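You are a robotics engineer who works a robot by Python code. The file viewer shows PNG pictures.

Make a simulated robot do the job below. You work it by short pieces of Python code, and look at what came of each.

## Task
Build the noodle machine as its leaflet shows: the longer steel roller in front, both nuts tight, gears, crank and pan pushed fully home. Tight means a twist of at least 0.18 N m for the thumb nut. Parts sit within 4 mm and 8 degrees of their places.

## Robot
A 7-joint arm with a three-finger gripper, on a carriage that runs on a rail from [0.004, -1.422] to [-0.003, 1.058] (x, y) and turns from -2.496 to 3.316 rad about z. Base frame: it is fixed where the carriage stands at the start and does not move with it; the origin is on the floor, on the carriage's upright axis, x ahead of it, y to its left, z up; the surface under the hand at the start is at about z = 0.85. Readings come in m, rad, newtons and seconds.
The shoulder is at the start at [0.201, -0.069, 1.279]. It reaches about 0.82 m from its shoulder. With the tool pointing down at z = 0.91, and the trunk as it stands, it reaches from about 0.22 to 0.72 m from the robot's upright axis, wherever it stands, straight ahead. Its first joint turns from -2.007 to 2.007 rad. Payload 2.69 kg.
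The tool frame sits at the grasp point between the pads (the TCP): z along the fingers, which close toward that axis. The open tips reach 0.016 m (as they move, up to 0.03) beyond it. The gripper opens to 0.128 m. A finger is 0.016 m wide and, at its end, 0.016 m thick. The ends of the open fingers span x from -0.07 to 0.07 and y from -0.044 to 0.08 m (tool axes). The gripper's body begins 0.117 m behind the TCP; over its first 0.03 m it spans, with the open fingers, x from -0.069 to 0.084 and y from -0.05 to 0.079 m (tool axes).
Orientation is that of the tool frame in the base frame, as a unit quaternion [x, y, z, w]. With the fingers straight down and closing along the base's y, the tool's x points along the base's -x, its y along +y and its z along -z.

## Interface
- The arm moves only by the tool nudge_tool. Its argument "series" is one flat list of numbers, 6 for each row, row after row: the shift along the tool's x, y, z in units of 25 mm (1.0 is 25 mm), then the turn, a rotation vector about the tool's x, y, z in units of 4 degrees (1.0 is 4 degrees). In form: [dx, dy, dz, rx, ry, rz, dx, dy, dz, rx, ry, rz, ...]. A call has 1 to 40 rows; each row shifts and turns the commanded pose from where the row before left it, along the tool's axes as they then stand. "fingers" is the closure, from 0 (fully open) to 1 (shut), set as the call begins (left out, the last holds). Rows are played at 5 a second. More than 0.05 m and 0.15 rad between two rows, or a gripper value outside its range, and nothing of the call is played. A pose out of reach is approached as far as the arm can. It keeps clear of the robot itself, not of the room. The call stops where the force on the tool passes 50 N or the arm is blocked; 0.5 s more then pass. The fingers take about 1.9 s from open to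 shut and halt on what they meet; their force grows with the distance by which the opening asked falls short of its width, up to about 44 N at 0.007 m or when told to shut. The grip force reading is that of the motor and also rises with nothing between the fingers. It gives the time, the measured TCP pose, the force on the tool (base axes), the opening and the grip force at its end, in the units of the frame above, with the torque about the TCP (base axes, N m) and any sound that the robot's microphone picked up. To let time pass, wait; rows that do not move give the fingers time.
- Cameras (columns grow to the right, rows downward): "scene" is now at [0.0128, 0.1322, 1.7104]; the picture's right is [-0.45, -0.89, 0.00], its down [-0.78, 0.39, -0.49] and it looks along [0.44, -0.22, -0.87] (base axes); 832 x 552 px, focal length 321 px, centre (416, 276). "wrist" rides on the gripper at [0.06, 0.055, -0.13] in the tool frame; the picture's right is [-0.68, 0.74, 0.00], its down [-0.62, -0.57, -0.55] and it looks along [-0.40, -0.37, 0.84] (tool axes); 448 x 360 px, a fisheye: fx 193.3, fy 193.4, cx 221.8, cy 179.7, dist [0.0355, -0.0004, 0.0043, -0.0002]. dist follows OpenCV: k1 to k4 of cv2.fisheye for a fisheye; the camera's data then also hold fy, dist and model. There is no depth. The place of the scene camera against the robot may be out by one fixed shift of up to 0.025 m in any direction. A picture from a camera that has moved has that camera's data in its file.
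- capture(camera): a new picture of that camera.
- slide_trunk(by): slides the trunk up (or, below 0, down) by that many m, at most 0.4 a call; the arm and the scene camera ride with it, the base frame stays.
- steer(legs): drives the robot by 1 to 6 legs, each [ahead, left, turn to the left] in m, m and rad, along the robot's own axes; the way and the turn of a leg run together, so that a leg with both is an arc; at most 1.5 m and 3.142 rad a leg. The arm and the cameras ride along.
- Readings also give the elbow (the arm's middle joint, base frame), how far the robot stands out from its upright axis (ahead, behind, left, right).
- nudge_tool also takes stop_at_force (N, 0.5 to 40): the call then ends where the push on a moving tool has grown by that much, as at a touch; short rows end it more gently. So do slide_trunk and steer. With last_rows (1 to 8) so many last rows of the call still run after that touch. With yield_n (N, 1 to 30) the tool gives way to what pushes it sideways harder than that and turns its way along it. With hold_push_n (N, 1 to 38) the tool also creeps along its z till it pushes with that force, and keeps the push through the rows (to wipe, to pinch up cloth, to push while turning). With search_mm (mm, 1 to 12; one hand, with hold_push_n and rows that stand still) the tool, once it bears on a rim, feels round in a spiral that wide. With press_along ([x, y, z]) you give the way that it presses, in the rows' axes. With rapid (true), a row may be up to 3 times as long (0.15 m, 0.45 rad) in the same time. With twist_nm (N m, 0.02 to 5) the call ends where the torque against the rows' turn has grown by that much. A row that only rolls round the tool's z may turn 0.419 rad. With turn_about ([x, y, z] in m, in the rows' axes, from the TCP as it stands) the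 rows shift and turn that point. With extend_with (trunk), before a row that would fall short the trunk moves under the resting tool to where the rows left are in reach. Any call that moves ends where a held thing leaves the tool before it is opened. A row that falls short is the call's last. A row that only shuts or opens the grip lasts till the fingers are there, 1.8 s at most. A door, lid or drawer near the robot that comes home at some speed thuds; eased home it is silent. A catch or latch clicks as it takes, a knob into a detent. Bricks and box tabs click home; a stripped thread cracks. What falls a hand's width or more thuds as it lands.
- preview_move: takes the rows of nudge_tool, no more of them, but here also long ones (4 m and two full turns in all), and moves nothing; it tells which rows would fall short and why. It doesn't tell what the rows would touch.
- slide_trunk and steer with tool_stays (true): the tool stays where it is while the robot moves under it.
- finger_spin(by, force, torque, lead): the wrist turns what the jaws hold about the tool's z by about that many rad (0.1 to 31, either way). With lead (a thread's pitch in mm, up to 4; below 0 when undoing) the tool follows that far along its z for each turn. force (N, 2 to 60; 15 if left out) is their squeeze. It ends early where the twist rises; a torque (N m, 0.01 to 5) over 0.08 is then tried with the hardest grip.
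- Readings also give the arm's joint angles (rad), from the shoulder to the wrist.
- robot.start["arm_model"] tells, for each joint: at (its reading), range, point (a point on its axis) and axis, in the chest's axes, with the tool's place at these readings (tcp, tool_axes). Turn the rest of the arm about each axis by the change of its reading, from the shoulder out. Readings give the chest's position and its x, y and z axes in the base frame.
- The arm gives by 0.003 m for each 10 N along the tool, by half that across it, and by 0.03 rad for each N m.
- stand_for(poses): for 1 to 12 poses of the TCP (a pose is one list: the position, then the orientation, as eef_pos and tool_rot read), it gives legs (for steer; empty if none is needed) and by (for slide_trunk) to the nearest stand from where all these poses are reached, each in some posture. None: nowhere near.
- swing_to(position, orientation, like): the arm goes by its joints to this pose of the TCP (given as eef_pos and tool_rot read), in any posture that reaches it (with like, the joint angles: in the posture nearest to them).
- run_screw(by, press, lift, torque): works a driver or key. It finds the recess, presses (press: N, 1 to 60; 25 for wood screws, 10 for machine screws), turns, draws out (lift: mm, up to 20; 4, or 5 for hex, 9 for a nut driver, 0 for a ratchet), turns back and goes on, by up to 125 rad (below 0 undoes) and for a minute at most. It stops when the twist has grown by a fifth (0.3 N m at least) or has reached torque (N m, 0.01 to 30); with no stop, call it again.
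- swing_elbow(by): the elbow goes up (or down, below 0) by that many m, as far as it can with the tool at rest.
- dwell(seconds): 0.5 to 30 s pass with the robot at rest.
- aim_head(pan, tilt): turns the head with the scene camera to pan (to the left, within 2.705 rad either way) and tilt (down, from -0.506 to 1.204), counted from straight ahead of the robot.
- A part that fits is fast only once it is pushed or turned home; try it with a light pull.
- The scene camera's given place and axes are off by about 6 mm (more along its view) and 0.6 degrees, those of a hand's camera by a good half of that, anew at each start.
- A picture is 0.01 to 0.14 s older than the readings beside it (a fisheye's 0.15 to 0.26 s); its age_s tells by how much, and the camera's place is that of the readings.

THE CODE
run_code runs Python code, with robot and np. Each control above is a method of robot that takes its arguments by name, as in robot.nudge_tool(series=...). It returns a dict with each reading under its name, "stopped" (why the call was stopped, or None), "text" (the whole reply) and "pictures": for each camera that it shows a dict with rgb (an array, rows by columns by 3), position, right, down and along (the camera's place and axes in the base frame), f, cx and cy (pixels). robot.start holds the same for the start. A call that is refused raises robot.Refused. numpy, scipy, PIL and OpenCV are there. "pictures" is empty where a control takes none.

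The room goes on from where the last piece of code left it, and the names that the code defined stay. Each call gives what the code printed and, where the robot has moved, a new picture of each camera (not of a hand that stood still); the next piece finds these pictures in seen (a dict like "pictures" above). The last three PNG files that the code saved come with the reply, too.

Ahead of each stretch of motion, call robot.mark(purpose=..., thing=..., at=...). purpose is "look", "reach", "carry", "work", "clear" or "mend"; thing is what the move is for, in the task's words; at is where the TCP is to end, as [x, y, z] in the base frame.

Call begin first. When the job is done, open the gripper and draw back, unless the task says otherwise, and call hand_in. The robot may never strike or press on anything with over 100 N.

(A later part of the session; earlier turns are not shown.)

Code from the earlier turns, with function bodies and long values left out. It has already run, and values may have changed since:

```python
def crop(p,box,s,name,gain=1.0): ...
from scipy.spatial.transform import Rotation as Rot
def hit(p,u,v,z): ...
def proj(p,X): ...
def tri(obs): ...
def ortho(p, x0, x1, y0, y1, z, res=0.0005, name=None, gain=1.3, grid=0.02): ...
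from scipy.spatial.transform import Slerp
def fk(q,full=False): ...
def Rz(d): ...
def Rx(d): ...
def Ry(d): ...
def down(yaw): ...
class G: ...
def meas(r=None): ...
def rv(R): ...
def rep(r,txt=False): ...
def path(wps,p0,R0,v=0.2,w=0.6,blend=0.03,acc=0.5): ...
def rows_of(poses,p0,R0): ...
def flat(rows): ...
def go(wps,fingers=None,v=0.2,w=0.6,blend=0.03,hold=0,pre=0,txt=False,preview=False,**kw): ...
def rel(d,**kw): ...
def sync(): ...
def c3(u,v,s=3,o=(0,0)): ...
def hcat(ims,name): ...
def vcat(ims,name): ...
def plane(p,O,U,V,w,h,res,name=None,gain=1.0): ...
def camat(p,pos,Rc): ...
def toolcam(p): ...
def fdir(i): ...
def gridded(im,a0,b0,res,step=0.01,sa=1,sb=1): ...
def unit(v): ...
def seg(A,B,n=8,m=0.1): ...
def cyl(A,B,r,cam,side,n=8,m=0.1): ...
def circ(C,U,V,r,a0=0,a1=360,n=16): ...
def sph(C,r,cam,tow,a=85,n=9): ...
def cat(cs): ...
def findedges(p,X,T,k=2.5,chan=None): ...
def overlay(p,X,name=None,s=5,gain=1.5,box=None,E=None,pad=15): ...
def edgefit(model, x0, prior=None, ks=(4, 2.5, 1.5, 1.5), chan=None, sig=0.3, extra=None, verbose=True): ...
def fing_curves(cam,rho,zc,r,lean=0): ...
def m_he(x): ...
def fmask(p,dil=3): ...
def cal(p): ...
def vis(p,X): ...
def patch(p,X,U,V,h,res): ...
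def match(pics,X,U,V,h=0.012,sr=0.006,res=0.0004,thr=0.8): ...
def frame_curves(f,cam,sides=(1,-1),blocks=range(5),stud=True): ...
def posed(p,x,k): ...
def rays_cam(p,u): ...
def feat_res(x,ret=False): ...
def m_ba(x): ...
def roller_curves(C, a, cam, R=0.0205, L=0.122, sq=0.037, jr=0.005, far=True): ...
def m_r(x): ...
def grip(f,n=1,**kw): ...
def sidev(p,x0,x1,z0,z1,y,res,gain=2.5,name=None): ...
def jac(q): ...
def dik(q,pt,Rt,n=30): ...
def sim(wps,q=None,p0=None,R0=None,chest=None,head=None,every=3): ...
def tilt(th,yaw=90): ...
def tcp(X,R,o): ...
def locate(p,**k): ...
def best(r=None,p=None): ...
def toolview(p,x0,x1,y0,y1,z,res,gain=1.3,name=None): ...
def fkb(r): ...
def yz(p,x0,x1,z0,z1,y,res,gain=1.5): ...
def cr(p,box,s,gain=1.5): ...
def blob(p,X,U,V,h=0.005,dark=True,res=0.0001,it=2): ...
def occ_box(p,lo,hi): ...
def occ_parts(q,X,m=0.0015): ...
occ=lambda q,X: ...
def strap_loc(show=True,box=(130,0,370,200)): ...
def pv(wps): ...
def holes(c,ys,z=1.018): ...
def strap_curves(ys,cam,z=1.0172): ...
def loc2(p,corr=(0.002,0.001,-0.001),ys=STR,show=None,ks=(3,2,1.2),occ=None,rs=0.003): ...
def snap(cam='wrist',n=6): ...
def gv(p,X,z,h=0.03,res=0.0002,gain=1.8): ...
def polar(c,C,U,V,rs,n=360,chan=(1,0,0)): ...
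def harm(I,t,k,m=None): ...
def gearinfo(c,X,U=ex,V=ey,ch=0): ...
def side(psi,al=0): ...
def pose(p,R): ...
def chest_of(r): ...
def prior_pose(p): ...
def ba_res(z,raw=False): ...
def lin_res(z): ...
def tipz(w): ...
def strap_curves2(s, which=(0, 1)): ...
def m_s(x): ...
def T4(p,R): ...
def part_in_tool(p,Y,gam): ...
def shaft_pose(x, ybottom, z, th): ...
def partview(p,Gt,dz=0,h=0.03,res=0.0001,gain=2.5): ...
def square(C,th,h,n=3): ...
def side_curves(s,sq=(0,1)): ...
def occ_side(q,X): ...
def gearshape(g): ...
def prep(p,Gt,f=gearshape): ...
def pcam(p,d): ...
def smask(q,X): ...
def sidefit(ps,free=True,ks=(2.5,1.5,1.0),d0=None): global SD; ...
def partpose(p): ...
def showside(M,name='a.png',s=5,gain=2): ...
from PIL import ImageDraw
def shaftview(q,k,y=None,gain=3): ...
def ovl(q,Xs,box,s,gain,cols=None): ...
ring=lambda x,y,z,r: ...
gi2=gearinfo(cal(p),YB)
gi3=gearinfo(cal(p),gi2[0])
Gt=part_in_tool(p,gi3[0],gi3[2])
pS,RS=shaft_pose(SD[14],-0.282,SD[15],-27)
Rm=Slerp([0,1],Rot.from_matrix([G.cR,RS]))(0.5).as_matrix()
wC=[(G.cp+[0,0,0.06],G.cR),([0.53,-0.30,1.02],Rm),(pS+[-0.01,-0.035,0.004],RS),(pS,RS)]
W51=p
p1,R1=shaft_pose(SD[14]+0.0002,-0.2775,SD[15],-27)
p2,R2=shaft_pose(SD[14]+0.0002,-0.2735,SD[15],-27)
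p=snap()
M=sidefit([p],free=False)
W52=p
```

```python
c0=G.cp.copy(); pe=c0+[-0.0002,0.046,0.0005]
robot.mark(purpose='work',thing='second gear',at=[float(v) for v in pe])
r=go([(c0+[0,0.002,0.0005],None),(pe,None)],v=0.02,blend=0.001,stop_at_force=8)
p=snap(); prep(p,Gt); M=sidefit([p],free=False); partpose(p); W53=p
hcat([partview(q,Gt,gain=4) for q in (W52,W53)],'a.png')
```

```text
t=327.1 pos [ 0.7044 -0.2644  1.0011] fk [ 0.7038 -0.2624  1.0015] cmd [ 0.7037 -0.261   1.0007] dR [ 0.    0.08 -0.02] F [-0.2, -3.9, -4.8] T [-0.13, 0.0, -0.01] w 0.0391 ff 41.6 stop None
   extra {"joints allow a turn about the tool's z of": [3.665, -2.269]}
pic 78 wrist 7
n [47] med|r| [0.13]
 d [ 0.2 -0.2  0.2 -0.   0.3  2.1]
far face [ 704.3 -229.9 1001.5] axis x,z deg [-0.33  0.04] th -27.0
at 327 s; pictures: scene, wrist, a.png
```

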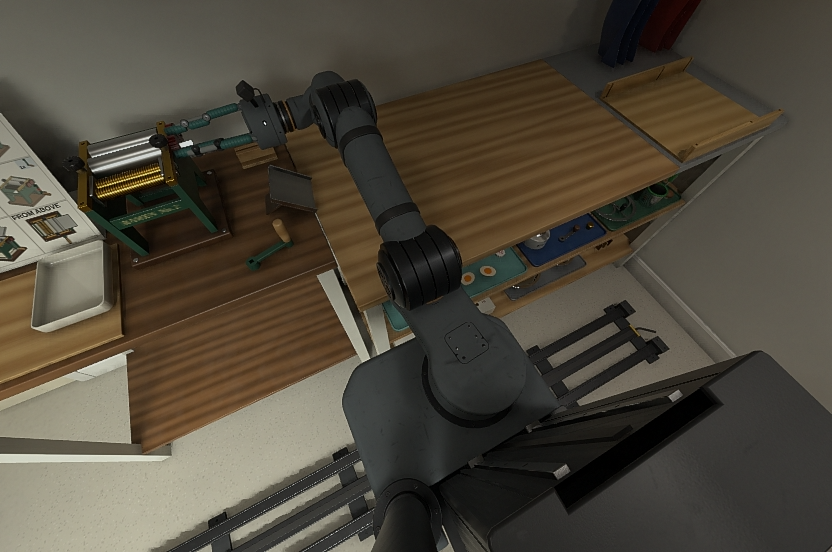

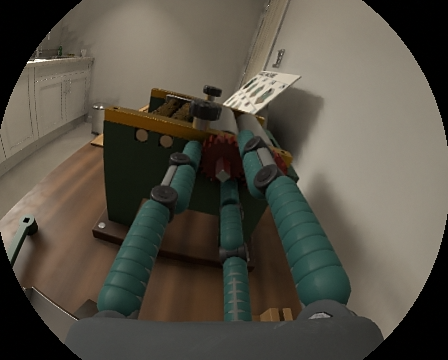

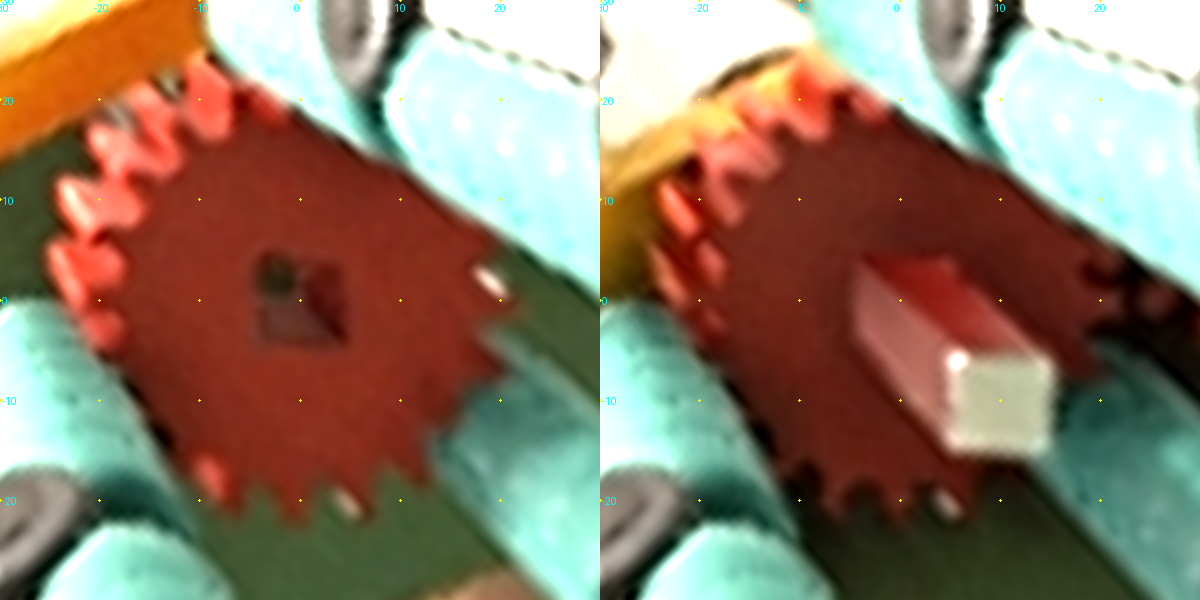

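```python
c0=G.cp.copy()
r=go([(c0+[0,0.009,-0.001],None)],v=0.025,stop_at_force=20,hold=1); print(best()[0])
r=go([(c0+[0,-0.0035,-0.001],None)],v=0.04,hold=2); print(best()[0])
p=snap(); prep(p,Gt); M=sidefit([p],free=False); partpose(p); W54=p
hcat([partview(q,Gt,gain=4) for q in (W53,W54)],'a.png')
S54=snap('scene'); crop(S54,(60,100,240,210),6,'b.png',1.6)
```

```text
t=328.1 pos [ 0.7045 -0.2643  1.001 ] fk [ 0.7055 -0.2613  1.0012] cmd [ 0.7037 -0.252   0.9997] dR [0.02 0.   0.06] F [-8.6, -17.6, -3.6] T [-0.21, 0.0, 0.24] w 0.0391 ff 41.4 stop None
   extra {"joints allow a turn about the tool's z of": [3.665, -2.269]}
[ 0.7052 -0.2621  1.0011]
t=329.0 pos [ 0.7058 -0.263   1.0013] fk [ 0.7042 -0.2635  1.0001] cmd [ 0.7037 -0.2645  0.9997] dR [ 0.01 -0.1   0.31] F [-0.6, -1.1, -4.5] T [-0.13, 0.02, 0.02] w 0.0391 ff 41.6 stop None
   extra {'mean force': [-0.49, -1.04, -4.28], "joints allow a turn about the tool's z of": [3.665, -2.269]}
[ 0.7046 -0.2634  1.0005]
pic 79 wrist 5
n [49] med|r| [0.19]
 d [-0.2 -0.1  0.2  1.4  2.1  3. ]
far face [ 704.5 -230.1 1000.5] axis x,z deg [-0.58  0.09] th -27.1
pic 80 scene 8
at 329 s; pictures: scene, wrist, a.png, b.png
```

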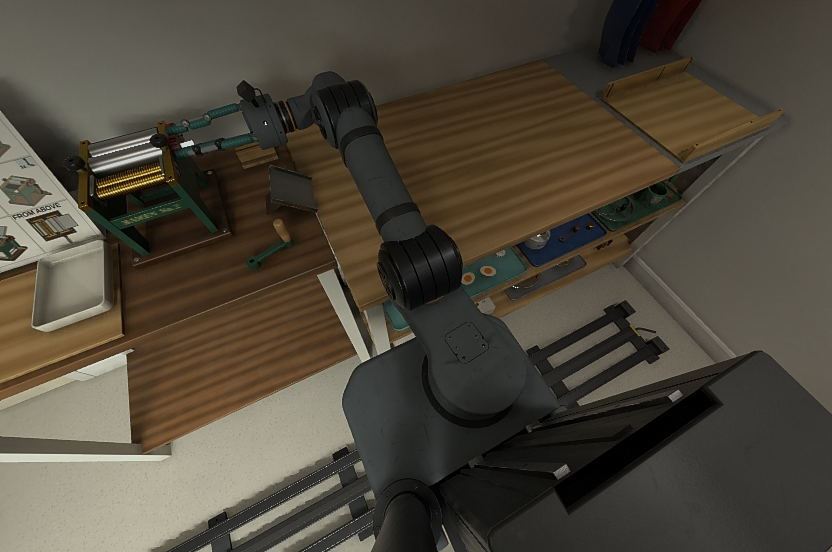

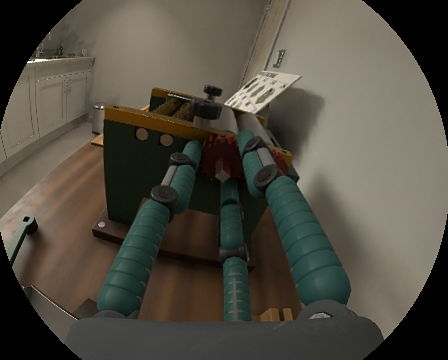

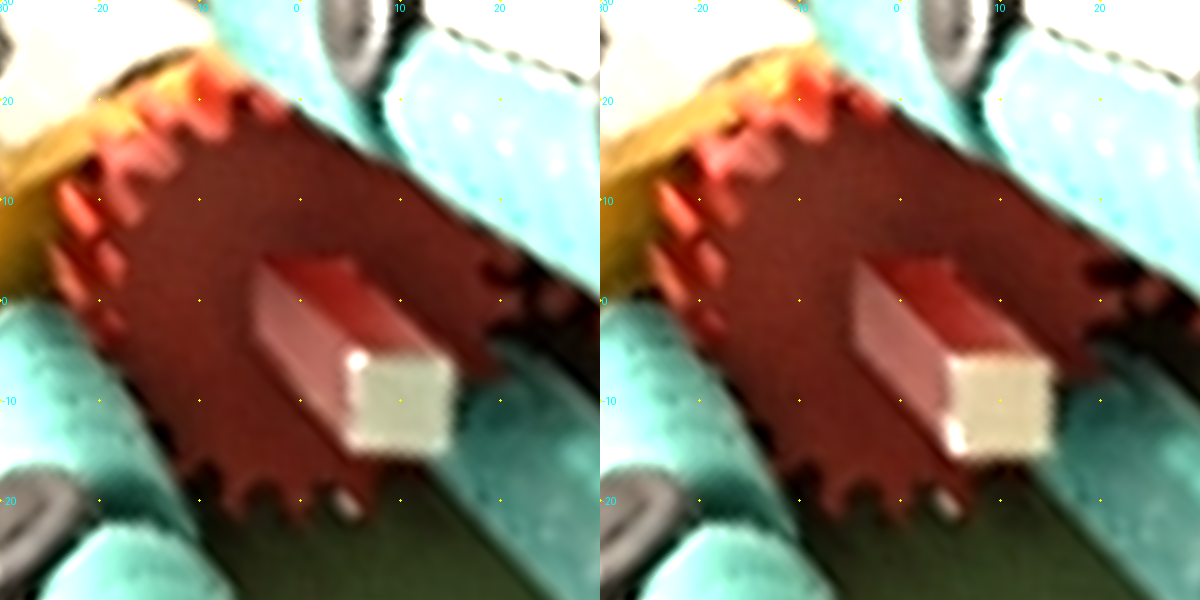

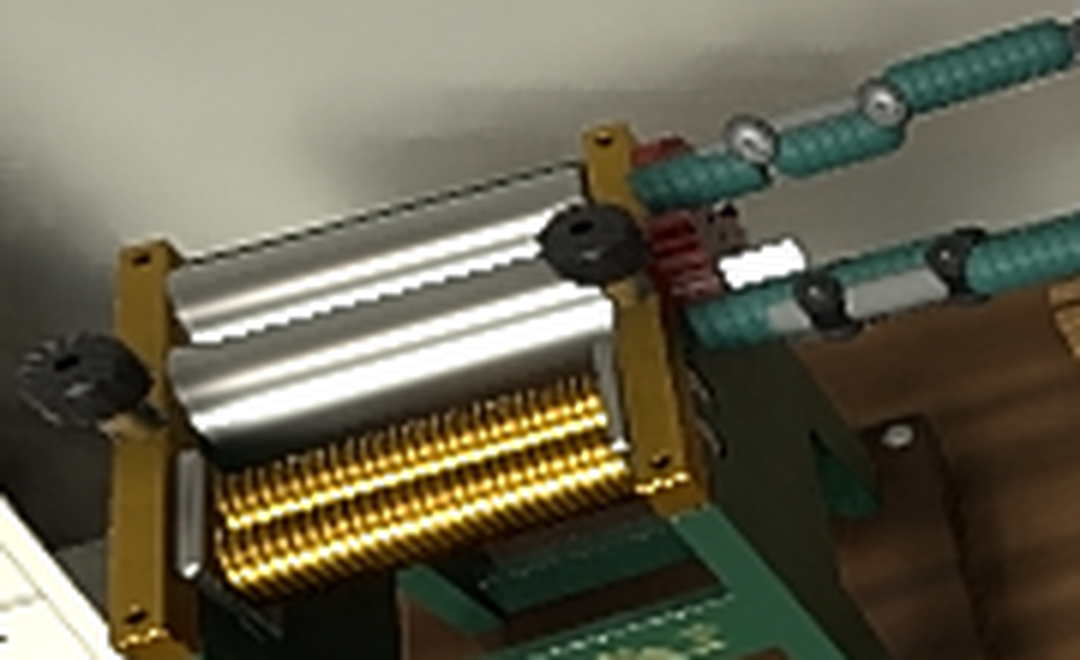

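```python
def cropat(q,X,h,s,gain=2.5):
    c=cal(q) if q['cam']=='wrist' else q
    u,v=proj(c,np.array(X)); u=int(u);v=int(v); return cr(q,(u-h,v-h,u+h,v+h),s,gain)
Xc=[0.483,-0.32,0.875]
for i,q in enumerate(G.pics):
    if q['cam']=='wrist' and i>45:
        c=cal(q); print(i,c['position'].round(3),proj(c,np.array(Xc)).round(0),np.linalg.norm(c['position']-Xc).round(3),proj(c,np.array([0.63,-0.39,0.88])).round(0))
hcat([cropat(G.pics[i],Xc,50,4) for i in (56,57,58,60)],'a.png')
hcat([cropat(G.pics[i],Xc,50,4) for i in (61,73,75,76)],'b.png')
```

```text
47 [0.418 0.137 1.025] [189. 310.] 0.486 [238. 325.]
48 [ 0.673 -0.158  1.214] [331. -15.] 0.421 [244. -63.]
49 [ 0.675 -0.164  1.203] [334. -16.] 0.411 [244. -66.]
50 [ 0.674 -0.164  1.19 ] [339. -18.] 0.4 [245. -70.]
51 [ 0.749 -0.124  1.19 ] [368. 146.] 0.457 [383.  67.]
52 [ 0.749 -0.124  1.19 ] [368. 146.] 0.457 [383.  67.]
53 [ 0.623 -0.029  1.184] [ 73. 142.] 0.448 [114. 203.]
54 [0.364 0.045 1.065] [130. 266.] 0.428 [168. 300.]
55 [0.367 0.041 1.026] [124. 282.] 0.408 [166. 314.]
56 [ 0.675 -0.302  1.212] [330.  62.] 0.388 [248.  13.]
57 [ 0.676 -0.302  1.2  ] [335.  62.] 0.379 [250.  11.]
58 [ 0.677 -0.303  1.191] [339.  65.] 0.371 [254.  11.]
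59 [ 0.636 -0.158  1.186] [101. 110.] 0.383 [156. 176.]
60 [ 0.439 -0.248  1.09 ] [141.  61.] 0.231 [ 68. 145.]
61 [ 0.444 -0.247  1.005] [100.  63.] 0.154 [ 30. 178.]
62 [ 0.446 -0.249  1.007] [103.  62.] 0.155 [ 32. 177.]
63 [ 0.725 -0.466  0.929] [452.   9.] 0.287 [413. -47.]
64 [ 0.655 -0.421  1.009] [-17. -99.] 0.24 [-81. 124.]
65 [ 0.656 -0.405  1.011] [ -42. -101.] 0.236 [-108.  147.]
67 [ 0.656 -0.405  1.011] [ -41. -100.] 0.236 [-107.  146.]
68 [ 0.655 -0.405  1.011] [-43. -99.] 0.235 [-108.  150.]
69 [ 0.655 -0.388  1.011] [ -68. -104.] 0.23 [-140.  175.]
70 [ 0.656 -0.388  1.01 ] [ -69. -106.] 0.23 [-142.  175.]
71 [ 0.655 -0.39   1.011] [ -65. -103.] 0.23 [-136.  173.]
72 [ 0.656 -0.388  1.01 ] [ -68. -106.] 0.23 [-141.  174.]
73 [ 0.373 -0.112  1.066] [124. 212.] 0.303 [148. 272.]
74 [ 0.373 -0.118  1.012] [110. 240.] 0.268 [141. 297.]
75 [ 0.372 -0.118  1.012] [110. 241.] 0.268 [142. 297.]
76 [ 0.683 -0.446  1.072] [ 35. 211.] 0.308 [109. 299.]
77 [ 0.682 -0.438  1.074] [ 31. 216.] 0.305 [106. 308.]
78 [ 0.683 -0.394  1.076] [ 11. 241.] 0.293 [ 92. 353.]
79 [ 0.684 -0.395  1.075] [ 11. 240.] 0.293 [ 91. 352.]
at 329 s; pictures: a.png, b.png
```

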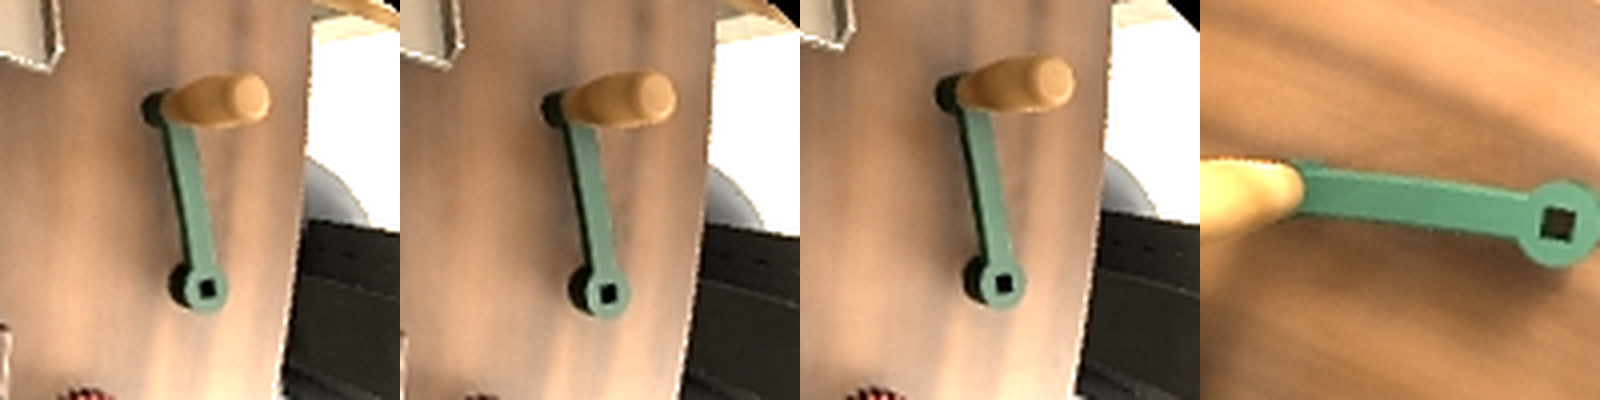

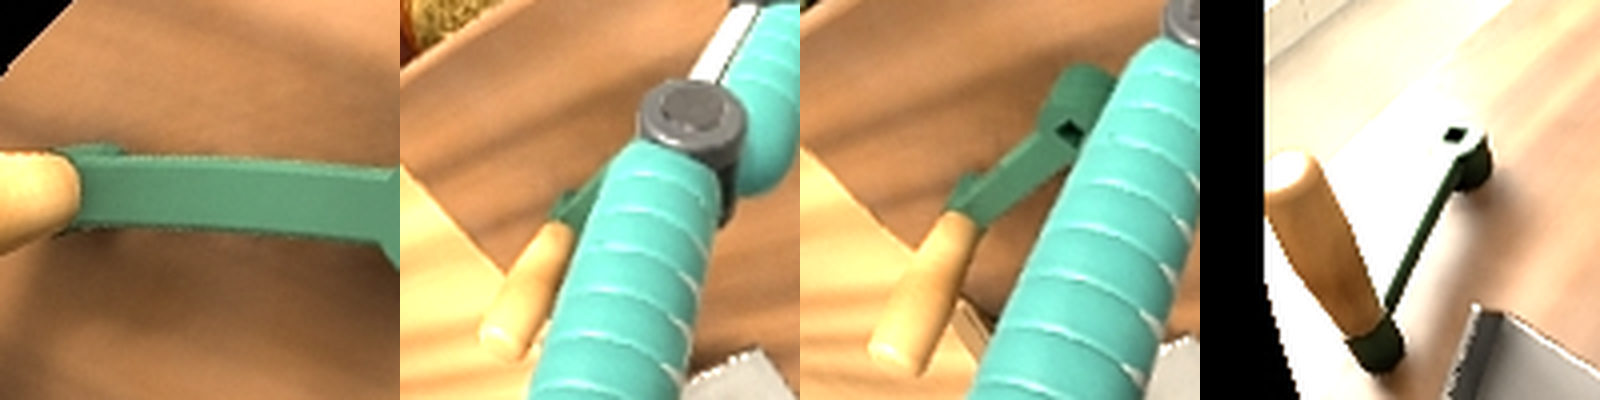

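```python
Rc=down(16.7); Rm=Slerp([0,1],Rot.from_matrix([G.cR,Rc]))(0.75).as_matrix()
wD=[([0.702,-0.325,1.001],G.cR),([0.50,-0.29,1.01],Rm),([0.4711,-0.280,0.93],Rc)]
txt=robot.preview_move(series=flat(rows_of([(np.array(a,float),R) for a,R in wD],G.cp,G.cR)))['text']; print(txt); sim(wD)
assert 'every row is in reach' in txt
robot.mark(purpose='clear',thing='second gear',at=[0.702,-0.325,1.001])
grip(1-0.052/0.128)
robot.mark(purpose='reach',thing='crank',at=[0.4711,-0.280,0.882])
go(wD,hold=2,blend=0.022)
G.discs=[(SD[18],SD[19],0.0235,-0.2306,-0.247),(SD[14],SD[15],0.0235,-0.2306,-0.247)]
p=snap(); W55=p; c=cal(p)
gi=gearinfo(c,np.array([0.4711,-0.280,0.867]),ch=1); print(gi,p['tp'])
ortho(c,0.43,0.53,-0.38,-0.24,0.867,0.00015,'a.png',2,0.01)
```

```text
every row is in reach
0 [ 0.703 -0.275  1.   ] [-0.06  0.09  1.17  1.04  0.93  1.94 -0.74] 0.0000
3 [ 0.674 -0.32   1.002] [ 0.    0.09  1.03  1.15  0.72  1.97 -0.79] 0.0000
6 [ 0.619 -0.311  1.005] [-0.05  0.08  0.75  1.34  0.51  1.81 -0.74] 0.0000
9 [ 0.563 -0.301  1.007] [-0.14  0.05  0.5   1.47  0.28  1.66 -0.6 ] 0.0000
12 [ 0.508 -0.291  1.009] [-0.29 -0.01  0.29  1.57 -0.    1.57 -0.4 ] 0.0000
15 [ 0.479 -0.283  0.952] [-0.48 -0.04  0.27  1.74 -0.25  1.32 -0.14] 0.0000
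17 [ 0.471 -0.28   0.93 ] [-0.55 -0.05  0.29  1.8  -0.34  1.24 -0.02] 0.0000
t=329.8 pos [ 0.7047 -0.2649  1.0021] fk [ 0.7046 -0.2648  1.0018] cmd [ 0.7037 -0.2645  0.9997] dR [ 0.06 -0.02 -0.12] F [-0.4, 0.6, 0.0] T [0.01, -0.03, -0.01] w 0.0525 ff 0.0 stop None
   extra {'mean force': [-0.37, 0.05, -0.9], "joints allow a turn about the tool's z of": [3.665, -2.269]}
t=334.0 pos [ 0.4738 -0.2794  0.9326] fk [ 0.4724 -0.2795  0.9315] cmd [ 0.4711 -0.28    0.93  ] dR [ 0.36 -0.06 -0.15] F [-0.6, -0.6, 0.2] T [-0.01, 0.03, 0.02] w 0.0525 ff 0.0 stop None
   extra {'mean force': [-0.28, -0.02, -0.26], "joints allow a turn about the tool's z of": [3.316, -3.142]}
pic 81 wrist 7
(array([ 0.4715, -0.2794,  0.867 ]), np.float64(8.59), np.float64(14.9), 20, np.float64(5.7)) [ 0.4725 -0.2795  0.932 ]
at 334 s; pictures: scene, wrist, a.png
```

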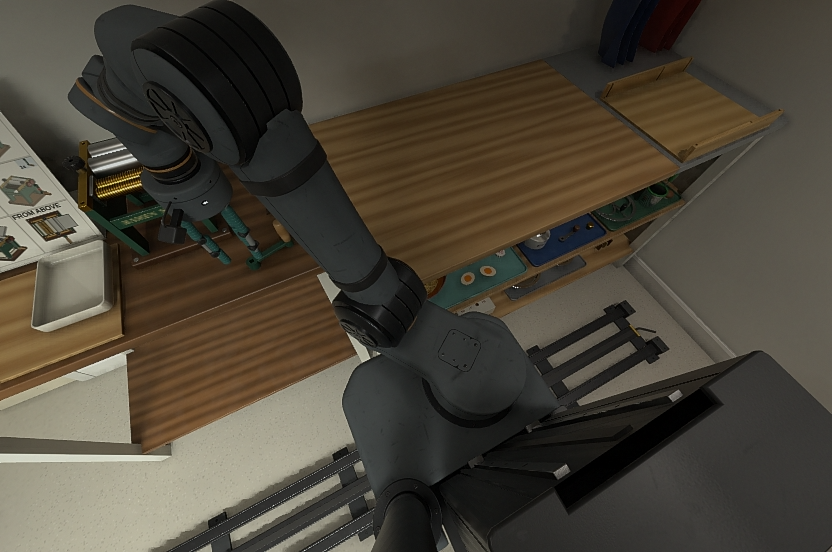

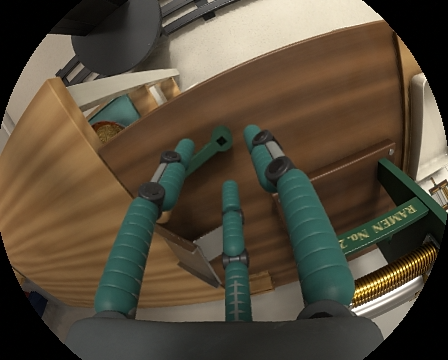

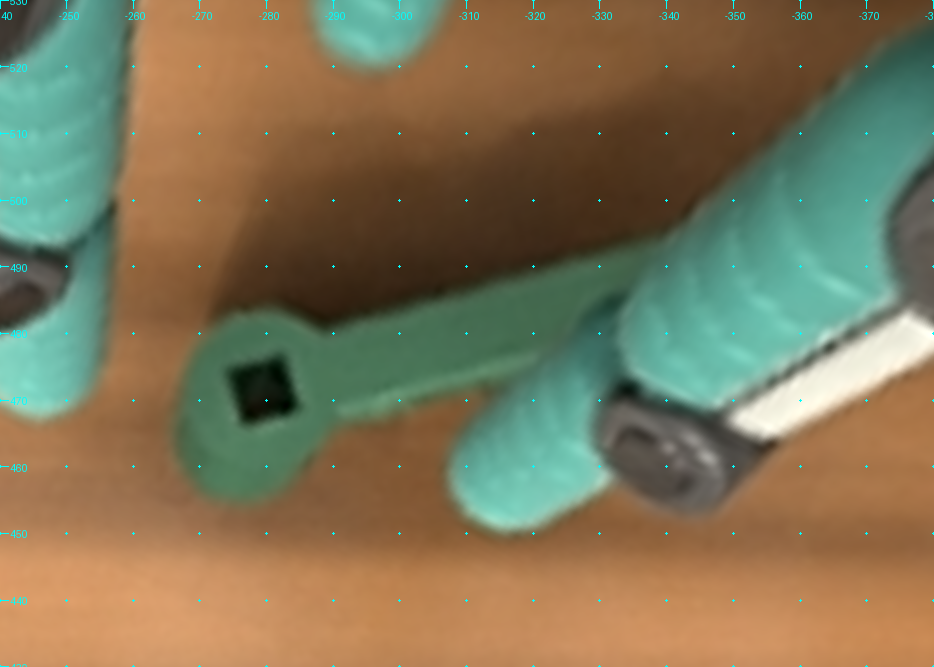

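```python
G.cp,G.cR=W55['tp'].copy(),W55['tR'].copy()
YC=gi[0].copy(); Rc=down(15.5)
go([([YC[0],YC[1],0.905],Rc),([YC[0],YC[1],0.8817],Rc)],v=0.08,blend=0.01,hold=1,fingers=1-0.042/0.128)
p=snap(); W56=p; gi2=gearinfo(cal(p),YC,ch=1); print(gi2, p['tp']-gi2[0])
assert np.linalg.norm((p['tp']-gi2[0])[:2])<0.002 and abs(G.r['ft_force'][2])<3
grip(1.0)
p=snap(); W57=p; gi3=gearinfo(cal(p),gi2[0],ch=1); print(gi3, p['tp']-gi3[0])
GtB=Gt.copy(); Gt=part_in_tool(p,gi3[0],gi3[2]); print(Gt)
partview(p,Gt,gain=2.5).save('a.png')
```

```text
t=335.2 pos [ 0.4709 -0.2808  0.8818] fk [ 0.4709 -0.2807  0.8807] cmd [ 0.4715 -0.2794  0.8817] dR [0.07 0.36 0.13] F [0.1, 0.0, -0.8] T [0.02, 0.0, -0.03] w 0.0425 ff 0.1 stop None
   extra {"joints allow a turn about the tool's z of": [3.142, -3.142]}
pic 82 wrist 3
(array([ 0.4704, -0.2795,  0.867 ]), np.float64(8.48), np.float64(14.9), 20, np.float64(3.8)) [ 0.0002 -0.0013  0.0141]
t=336.4 pos [ 0.4709 -0.2809  0.8819] fk [ 0.4709 -0.2813  0.8805] cmd [ 0.4715 -0.2794  0.8817] dR [-0.1  -0.13  0.13] F [0.4, 0.8, 0.1] T [0.07, 0.01, -0.03] w 0.0237 ff 43.7 stop None
   extra {'mean force': [0.1, -0.02, -0.03], "joints allow a turn about the tool's z of": [3.142, -3.142]}
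pic 83 wrist 2
(array([ 0.4709, -0.2809,  0.867 ]), np.float64(8.09), np.float64(16.1), 20, np.float64(7.2)) [-0.0001 -0.0005  0.0136]
[[-1.      0.0087 -0.0021 -0.0002]
 [ 0.0087  1.     -0.0034  0.0005]
 [ 0.0021 -0.0034 -1.      0.0136]
 [ 0.      0.      0.      1.    ]]
at 336 s; pictures: scene, wrist, a.png
```

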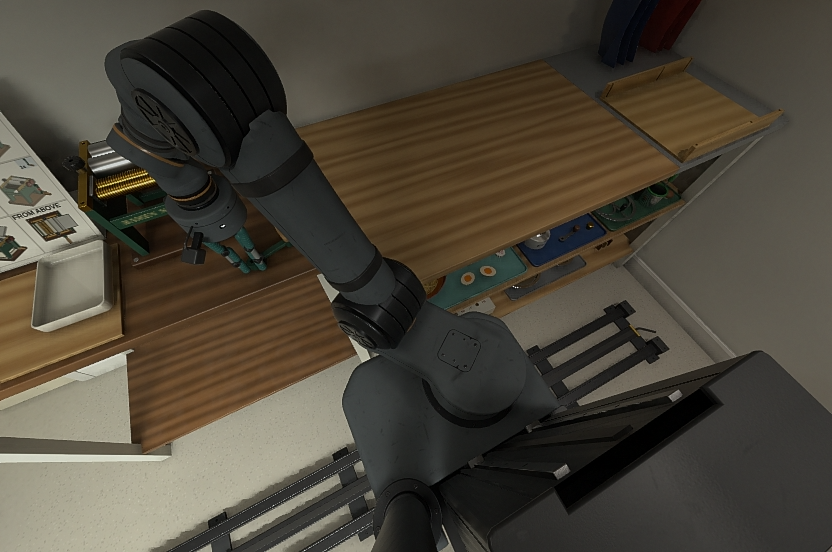

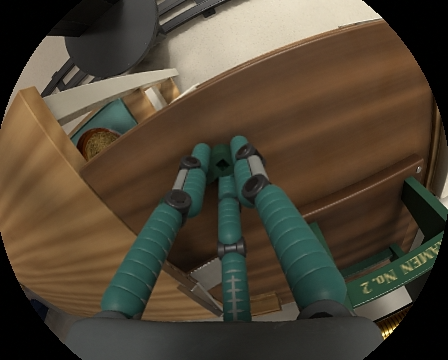

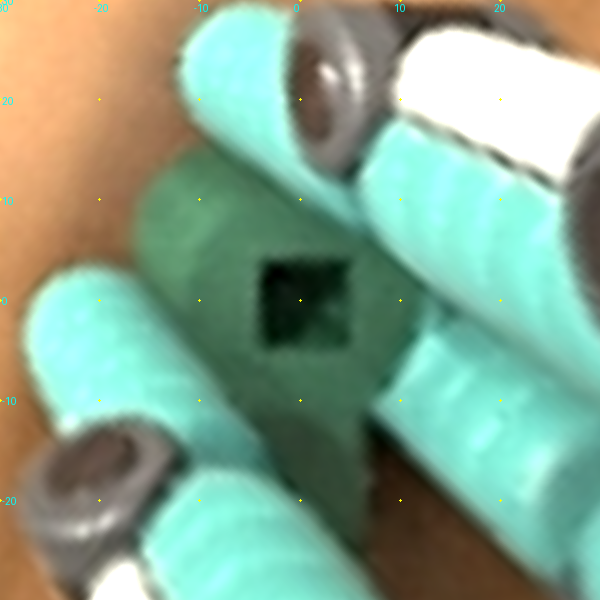

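```python
Gt[0,3]=-0.0006; Gt[1,3]=0.0002; TH=0.019
def gcrop(q,box,s,gain=2,step=10):
    im=cr(q,box,s,gain); d=ImageDraw.Draw(im)
    for u in range((box[0]//step+1)*step,box[2],step):
        x=(u+0.5-box[0])*s; d.line([(x,0),(x,6)],fill=(0,255,255)); d.text((x-8,7),str(u),fill=(0,255,255))
        for v in range((box[1]//step+1)*step,box[3],step):
            y=(v+0.5-box[1])*s; d.point([(x,y),(x+1,y),(x,y+1),(x+1,y+1)],fill=(0,255,255))
    for v in range((box[1]//step+1)*step,box[3],step):
        y=(v+0.5-box[1])*s; d.text((2,y-5),str(v),fill=(0,255,255))
    return im
P_=G.pics
hcat([gcrop(P_[60],(10,90,130,210),6),gcrop(P_[61],(0,120,120,240),6)],'a.png')
hcat([gcrop(P_[76],(0,180,170,330),5),gcrop(P_[81],(150,210,250,300),7)],'b.png')
hcat([gcrop(P_[56],(200,0,310,70),7),gcrop(S54,(225,130,335,225),7)],'c.png')
```

```text
at 336 s; pictures: a.png, b.png, c.png
```

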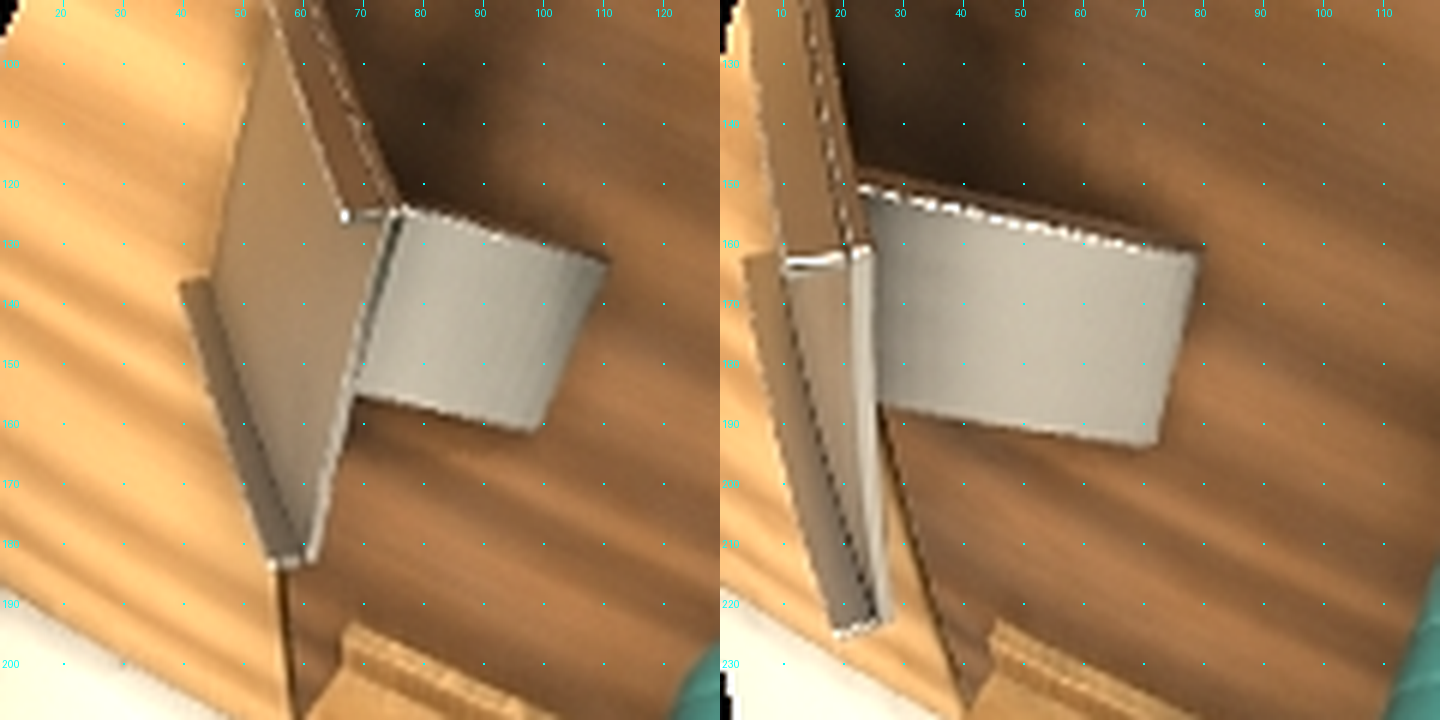

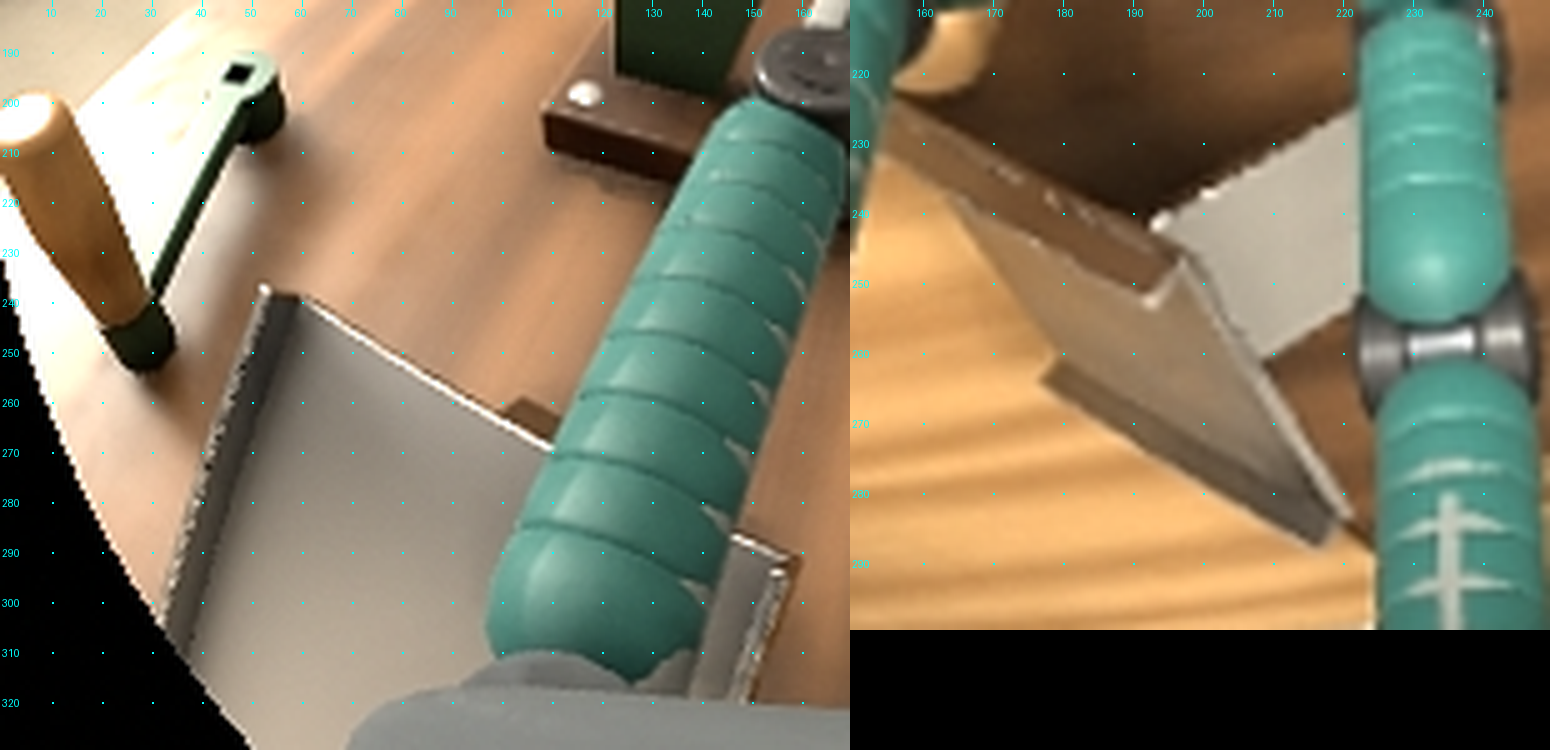

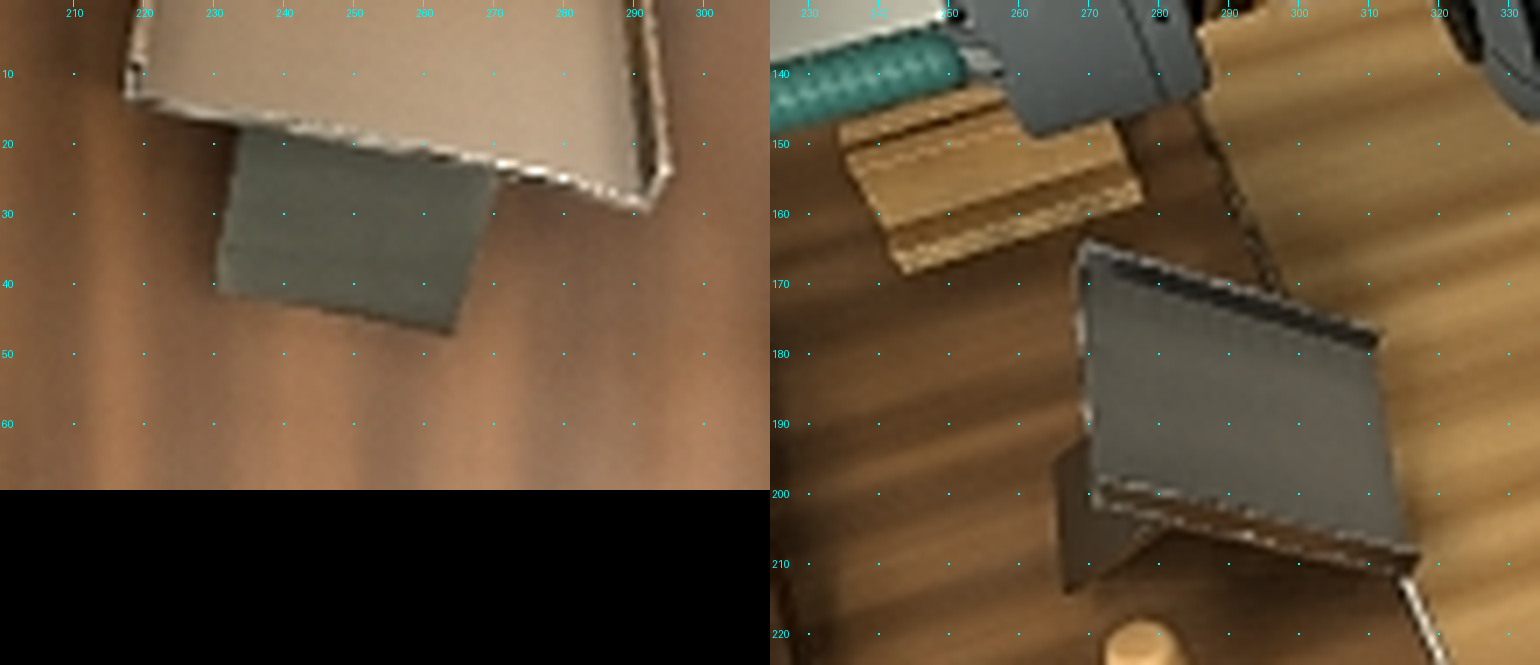

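```python
from scipy.optimize import least_squares
def tri2(obs,x0=(0.6,-0.38,0.88)):
    cs=[(cal(P_[i]),np.array(uv,float)) for i,uv in obs]
    r=least_squares(lambda X: np.concatenate([proj(c,X)-uv for c,uv in cs]),x0); return (r.x*1000).round(1),r.fun.round(1)
pts={'lip top near hi':[(60,(67,125.3)),(61,(10.5,163.3)),(76,(52.3,237.2)),(81,(192.3,252.5)),(56,(294.7,23.7))],
'lip top far hi':[(60,(54.7,183.5)),(61,(19,225)),(76,(155,293.7)),(81,(217,287)),(56,(218.7,7.5))],
'plate near hi':[(60,(76,124.5)),(61,(23,161)),(81,(197.5,246.5)),(56,(291.5,29))],
'plate far hi':[(60,(61,182.3)),(61,(26.5,223)),(81,(220,283.5)),(56,(218,13))],
'lip top far lo':[(60,(39.5,136.5)),(61,(3.5,162.5)),(81,(176.3,263.7))],
'tongue near':[(60,(111,133.3)),(61,(79,162)),(56,(264.3,47)),(76,(104,258.8))],
'tongue far':[(60,(99,161.5)),(61,(72,193.5)),(56,(230,41))]}
for k,o in pts.items(): print(k,*tri2(o))
hcat([gcrop(P_[56],(310,30,370,100),7),gcrop(P_[75],(60,190,150,300),5),gcrop(P_[77],(0,180,70,270),6)],'a.png')
```

```text
lip top near hi [ 568.1 -367.6  919.3] [-0.  -0.5  0.   0.5  0.2  0.5 -0.4  0.3  0.5  0.8]
lip top far hi [ 674.1 -387.   918.8] [ 0.1 -0.2  0.4  0.5 -0.   0.8 -0.5  1.1  0.8  1.1]
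plate near hi [ 570.  -362.1  909.2] [-0.3 -0.   0.3  0.3 -0.4 -0.2  0.1  0.1]
plate far hi [ 676.6 -382.3  910.2] [-0.4 -0.2  0.2  0.1 -0.2  0.1 -0.1  0.4]
lip top far lo [ 661.2 -469.6  858.3] [-0.1 -0.2  0.2 -0.2  0.3  0.5]
tongue near [ 598.8 -335.8  852.7] [-0.2 -0.1  0.1  0.3  0.5  0.5 -0.   0.5]
tongue far [ 658.9 -346.4  851.4] [ 0.  -0.4 -0.2  0.1 -0.2  0.3]
at 336 s; pictures: a.png
```

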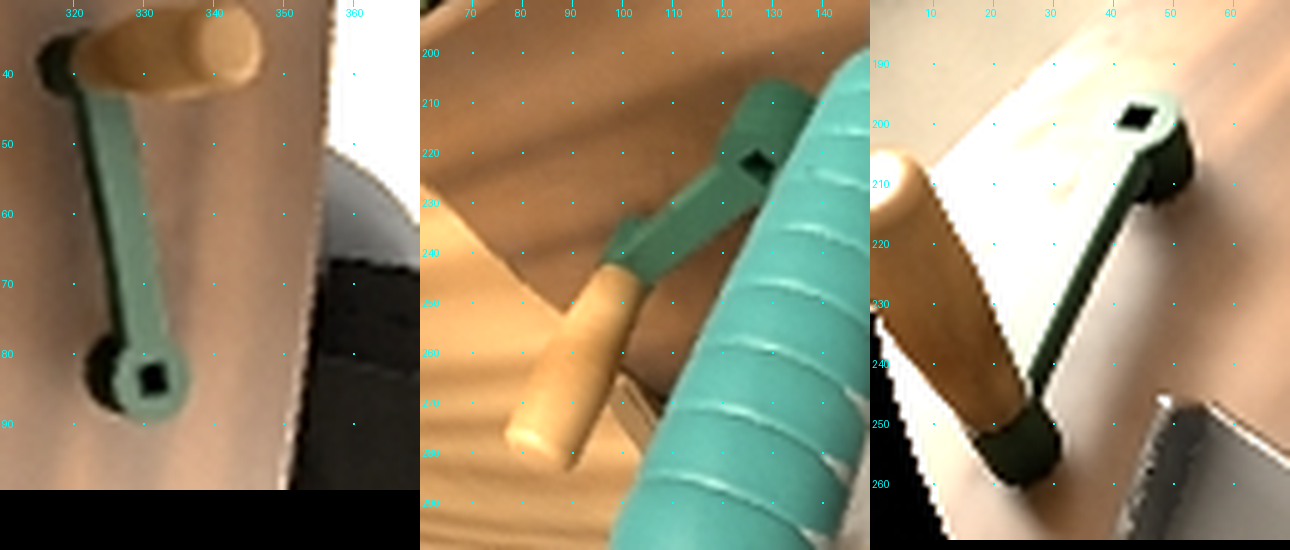

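```python
print('handle top',*tri2([(56,(342,35.7)),(75,(83,279)),(76,(6,202.5)),(77,(2.5,209))],(0.5,-0.36,0.93)))
print('bore',*tri2([(56,(331.2,83.8)),(75,(127.3,222.4)),(76,(47.3,194)),(77,(44,198.8))],(0.47,-0.28,0.867)))
def chute_cloud():
    A=np.array([0.5681,-0.3676,0.9193]);B=np.array([0.6741,-0.387,0.9188]);C=np.array([0.6612,-0.4696,0.8583]);o=np.array([0.002,0.005,-0.009])
    return np.array([A+(B-A)*a+(C-B)*b+o*c for a in np.linspace(-0.02,1.02,25) for b in np.linspace(0,1,22) for c in (0,1)])
CC=chute_cloud()
def crank_clear(wps):
    out=[]
    for p_,R_ in path(wps,G.cp,G.cR,v=0.05,w=0.15):
        T=T4(p_,R_)@Gt; H=np.array([T[:3,3]-T[:3,1]*0.09+T[:3,2]*s for s in np.linspace(-0.019,0.06,12)])
        out.append((np.linalg.norm(H[:,None]-CC[None],axis=2).min()-0.011,H[:,2].min(),H[0]))
    k=int(np.argmin([o[0] for o in out])); print('min clearance to chute',out[k],k,len(out)); return out
pS,RS=shaft_pose(SD[14],-0.277,SD[15],-27); print(pS,'single finger dir',np.degrees(np.arctan2(RS[2,1],RS[0,1])))
sl=Slerp([0,1],Rot.from_matrix([G.cR,RS]))
wE=[(G.cp+[0,0,0.07],G.cR),([0.55,-0.315,1.045],sl(0.45).as_matrix()),(pS+[-0.012,-0.012,0.035],RS),(pS,RS)]
o=crank_clear(wE); pv(wE); sim(wE)
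```

```text
handle top [ 493.3 -358.8  925.8] [ 0.3  1.9  0.6  0.9  0.1  0.8 -1.2  0.4]
bore [ 470.2 -279.1  867.5] [ 1.   0.6  0.4  0.4 -0.2  0.6 -0.1  0.3]
[ 0.7037 -0.3096  1.0005] single finger dir 62.50030251835556
min clearance to chute (np.float64(0.014383691145646402), np.float64(0.9201386423513015), array([ 0.6634, -0.2771,  0.9201])) 68 69
every row is in reach
0 [ 0.472 -0.279  0.892] [-0.6   0.02  0.35  1.88 -0.29  1.06  0.03] 0.0000
3 [ 0.487 -0.286  0.97 ] [-0.49  0.02  0.27  1.67 -0.25  1.4  -0.19] 0.0000
6 [ 0.523 -0.303  1.013] [-0.29  0.06  0.32  1.53  0.01  1.61 -0.45] 0.0000
9 [ 0.565 -0.316  1.044] [-0.13  0.09  0.46  1.41  0.24  1.79 -0.62] 0.0000
12 [ 0.619 -0.318  1.04 ] [-0.06  0.13  0.7   1.33  0.5   1.87 -0.74] 0.0000
15 [ 0.673 -0.321  1.037] [-0.02  0.14  0.96  1.2   0.74  1.99 -0.82] 0.0000
18 [ 0.704 -0.31   1.   ] [-0.03  0.12  1.17  1.03  0.85  2.   -0.82] 0.0000
at 336 s; pictures: scene, wrist
```

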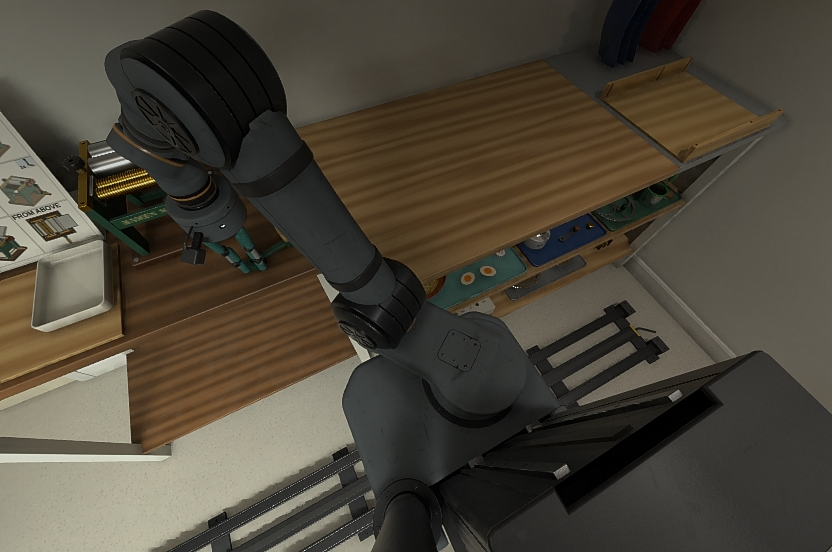

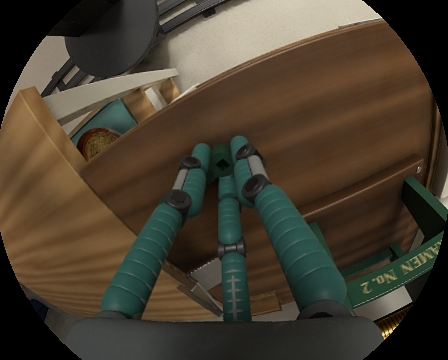

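```python
robot.mark(purpose='carry',thing='crank',at=[float(v) for v in pS])
go(wE,hold=2,blend=0.025)
def crankshape(g): return ((np.hypot(g[:,0],g[:,1])<0.014)|((np.abs(g[:,0])<0.012)&(g[:,1]<0)&(g[:,1]>-0.098)))&(g[:,2]<0.001)&(g[:,2]>-0.021)|((np.hypot(g[:,0],g[:,1]+0.084)<0.014)&(g[:,2]<0.065)&(g[:,2]>0))
p=snap(); prep(p,Gt,crankshape); M=sidefit([p],free=False); partpose(p); W58=p
print(gearinfo(toolcam(p),Gt[:3,3],Gt[:3,0],Gt[:3,1],ch=1))
showside(M[0],'a.png')
sidev(cal(p),0.67,0.78,0.965,1.035,-0.2455,0.0001,3,'b.png')
hcat([partview(q,Gt,gain=g) for q,g in ((W57,3),(W58,6))],'c.png')
```

```text
t=341.0 pos [ 0.7054 -0.3076  0.9999] fk [ 0.7054 -0.308   0.9993] cmd [ 0.7037 -0.3096  1.0005] dR [-0.16  0.   -0.05] F [0.1, 0.3, -1.1] T [0.0, -0.04, -0.02] w 0.0237 ff 43.6 stop None
   extra {'mean force': [0.11, 0.47, -1.84], "joints allow a turn about the tool's z of": [3.665, -2.269]}
pic 84 wrist 8
n [58] med|r| [0.15]
 d [ 0.6 -0.   0.9 -0.3  1.9  1.2]
far face [ 706.  -275.6  999.7] axis x,z deg [-0.22 -0.25] th -27.1
(array([-0.0014,  0.0003,  0.0136]), np.float64(8.55), np.float64(5.5), 19, np.float64(9.4))
at 341 s; pictures: scene, wrist, a.png, b.png, c.png
```

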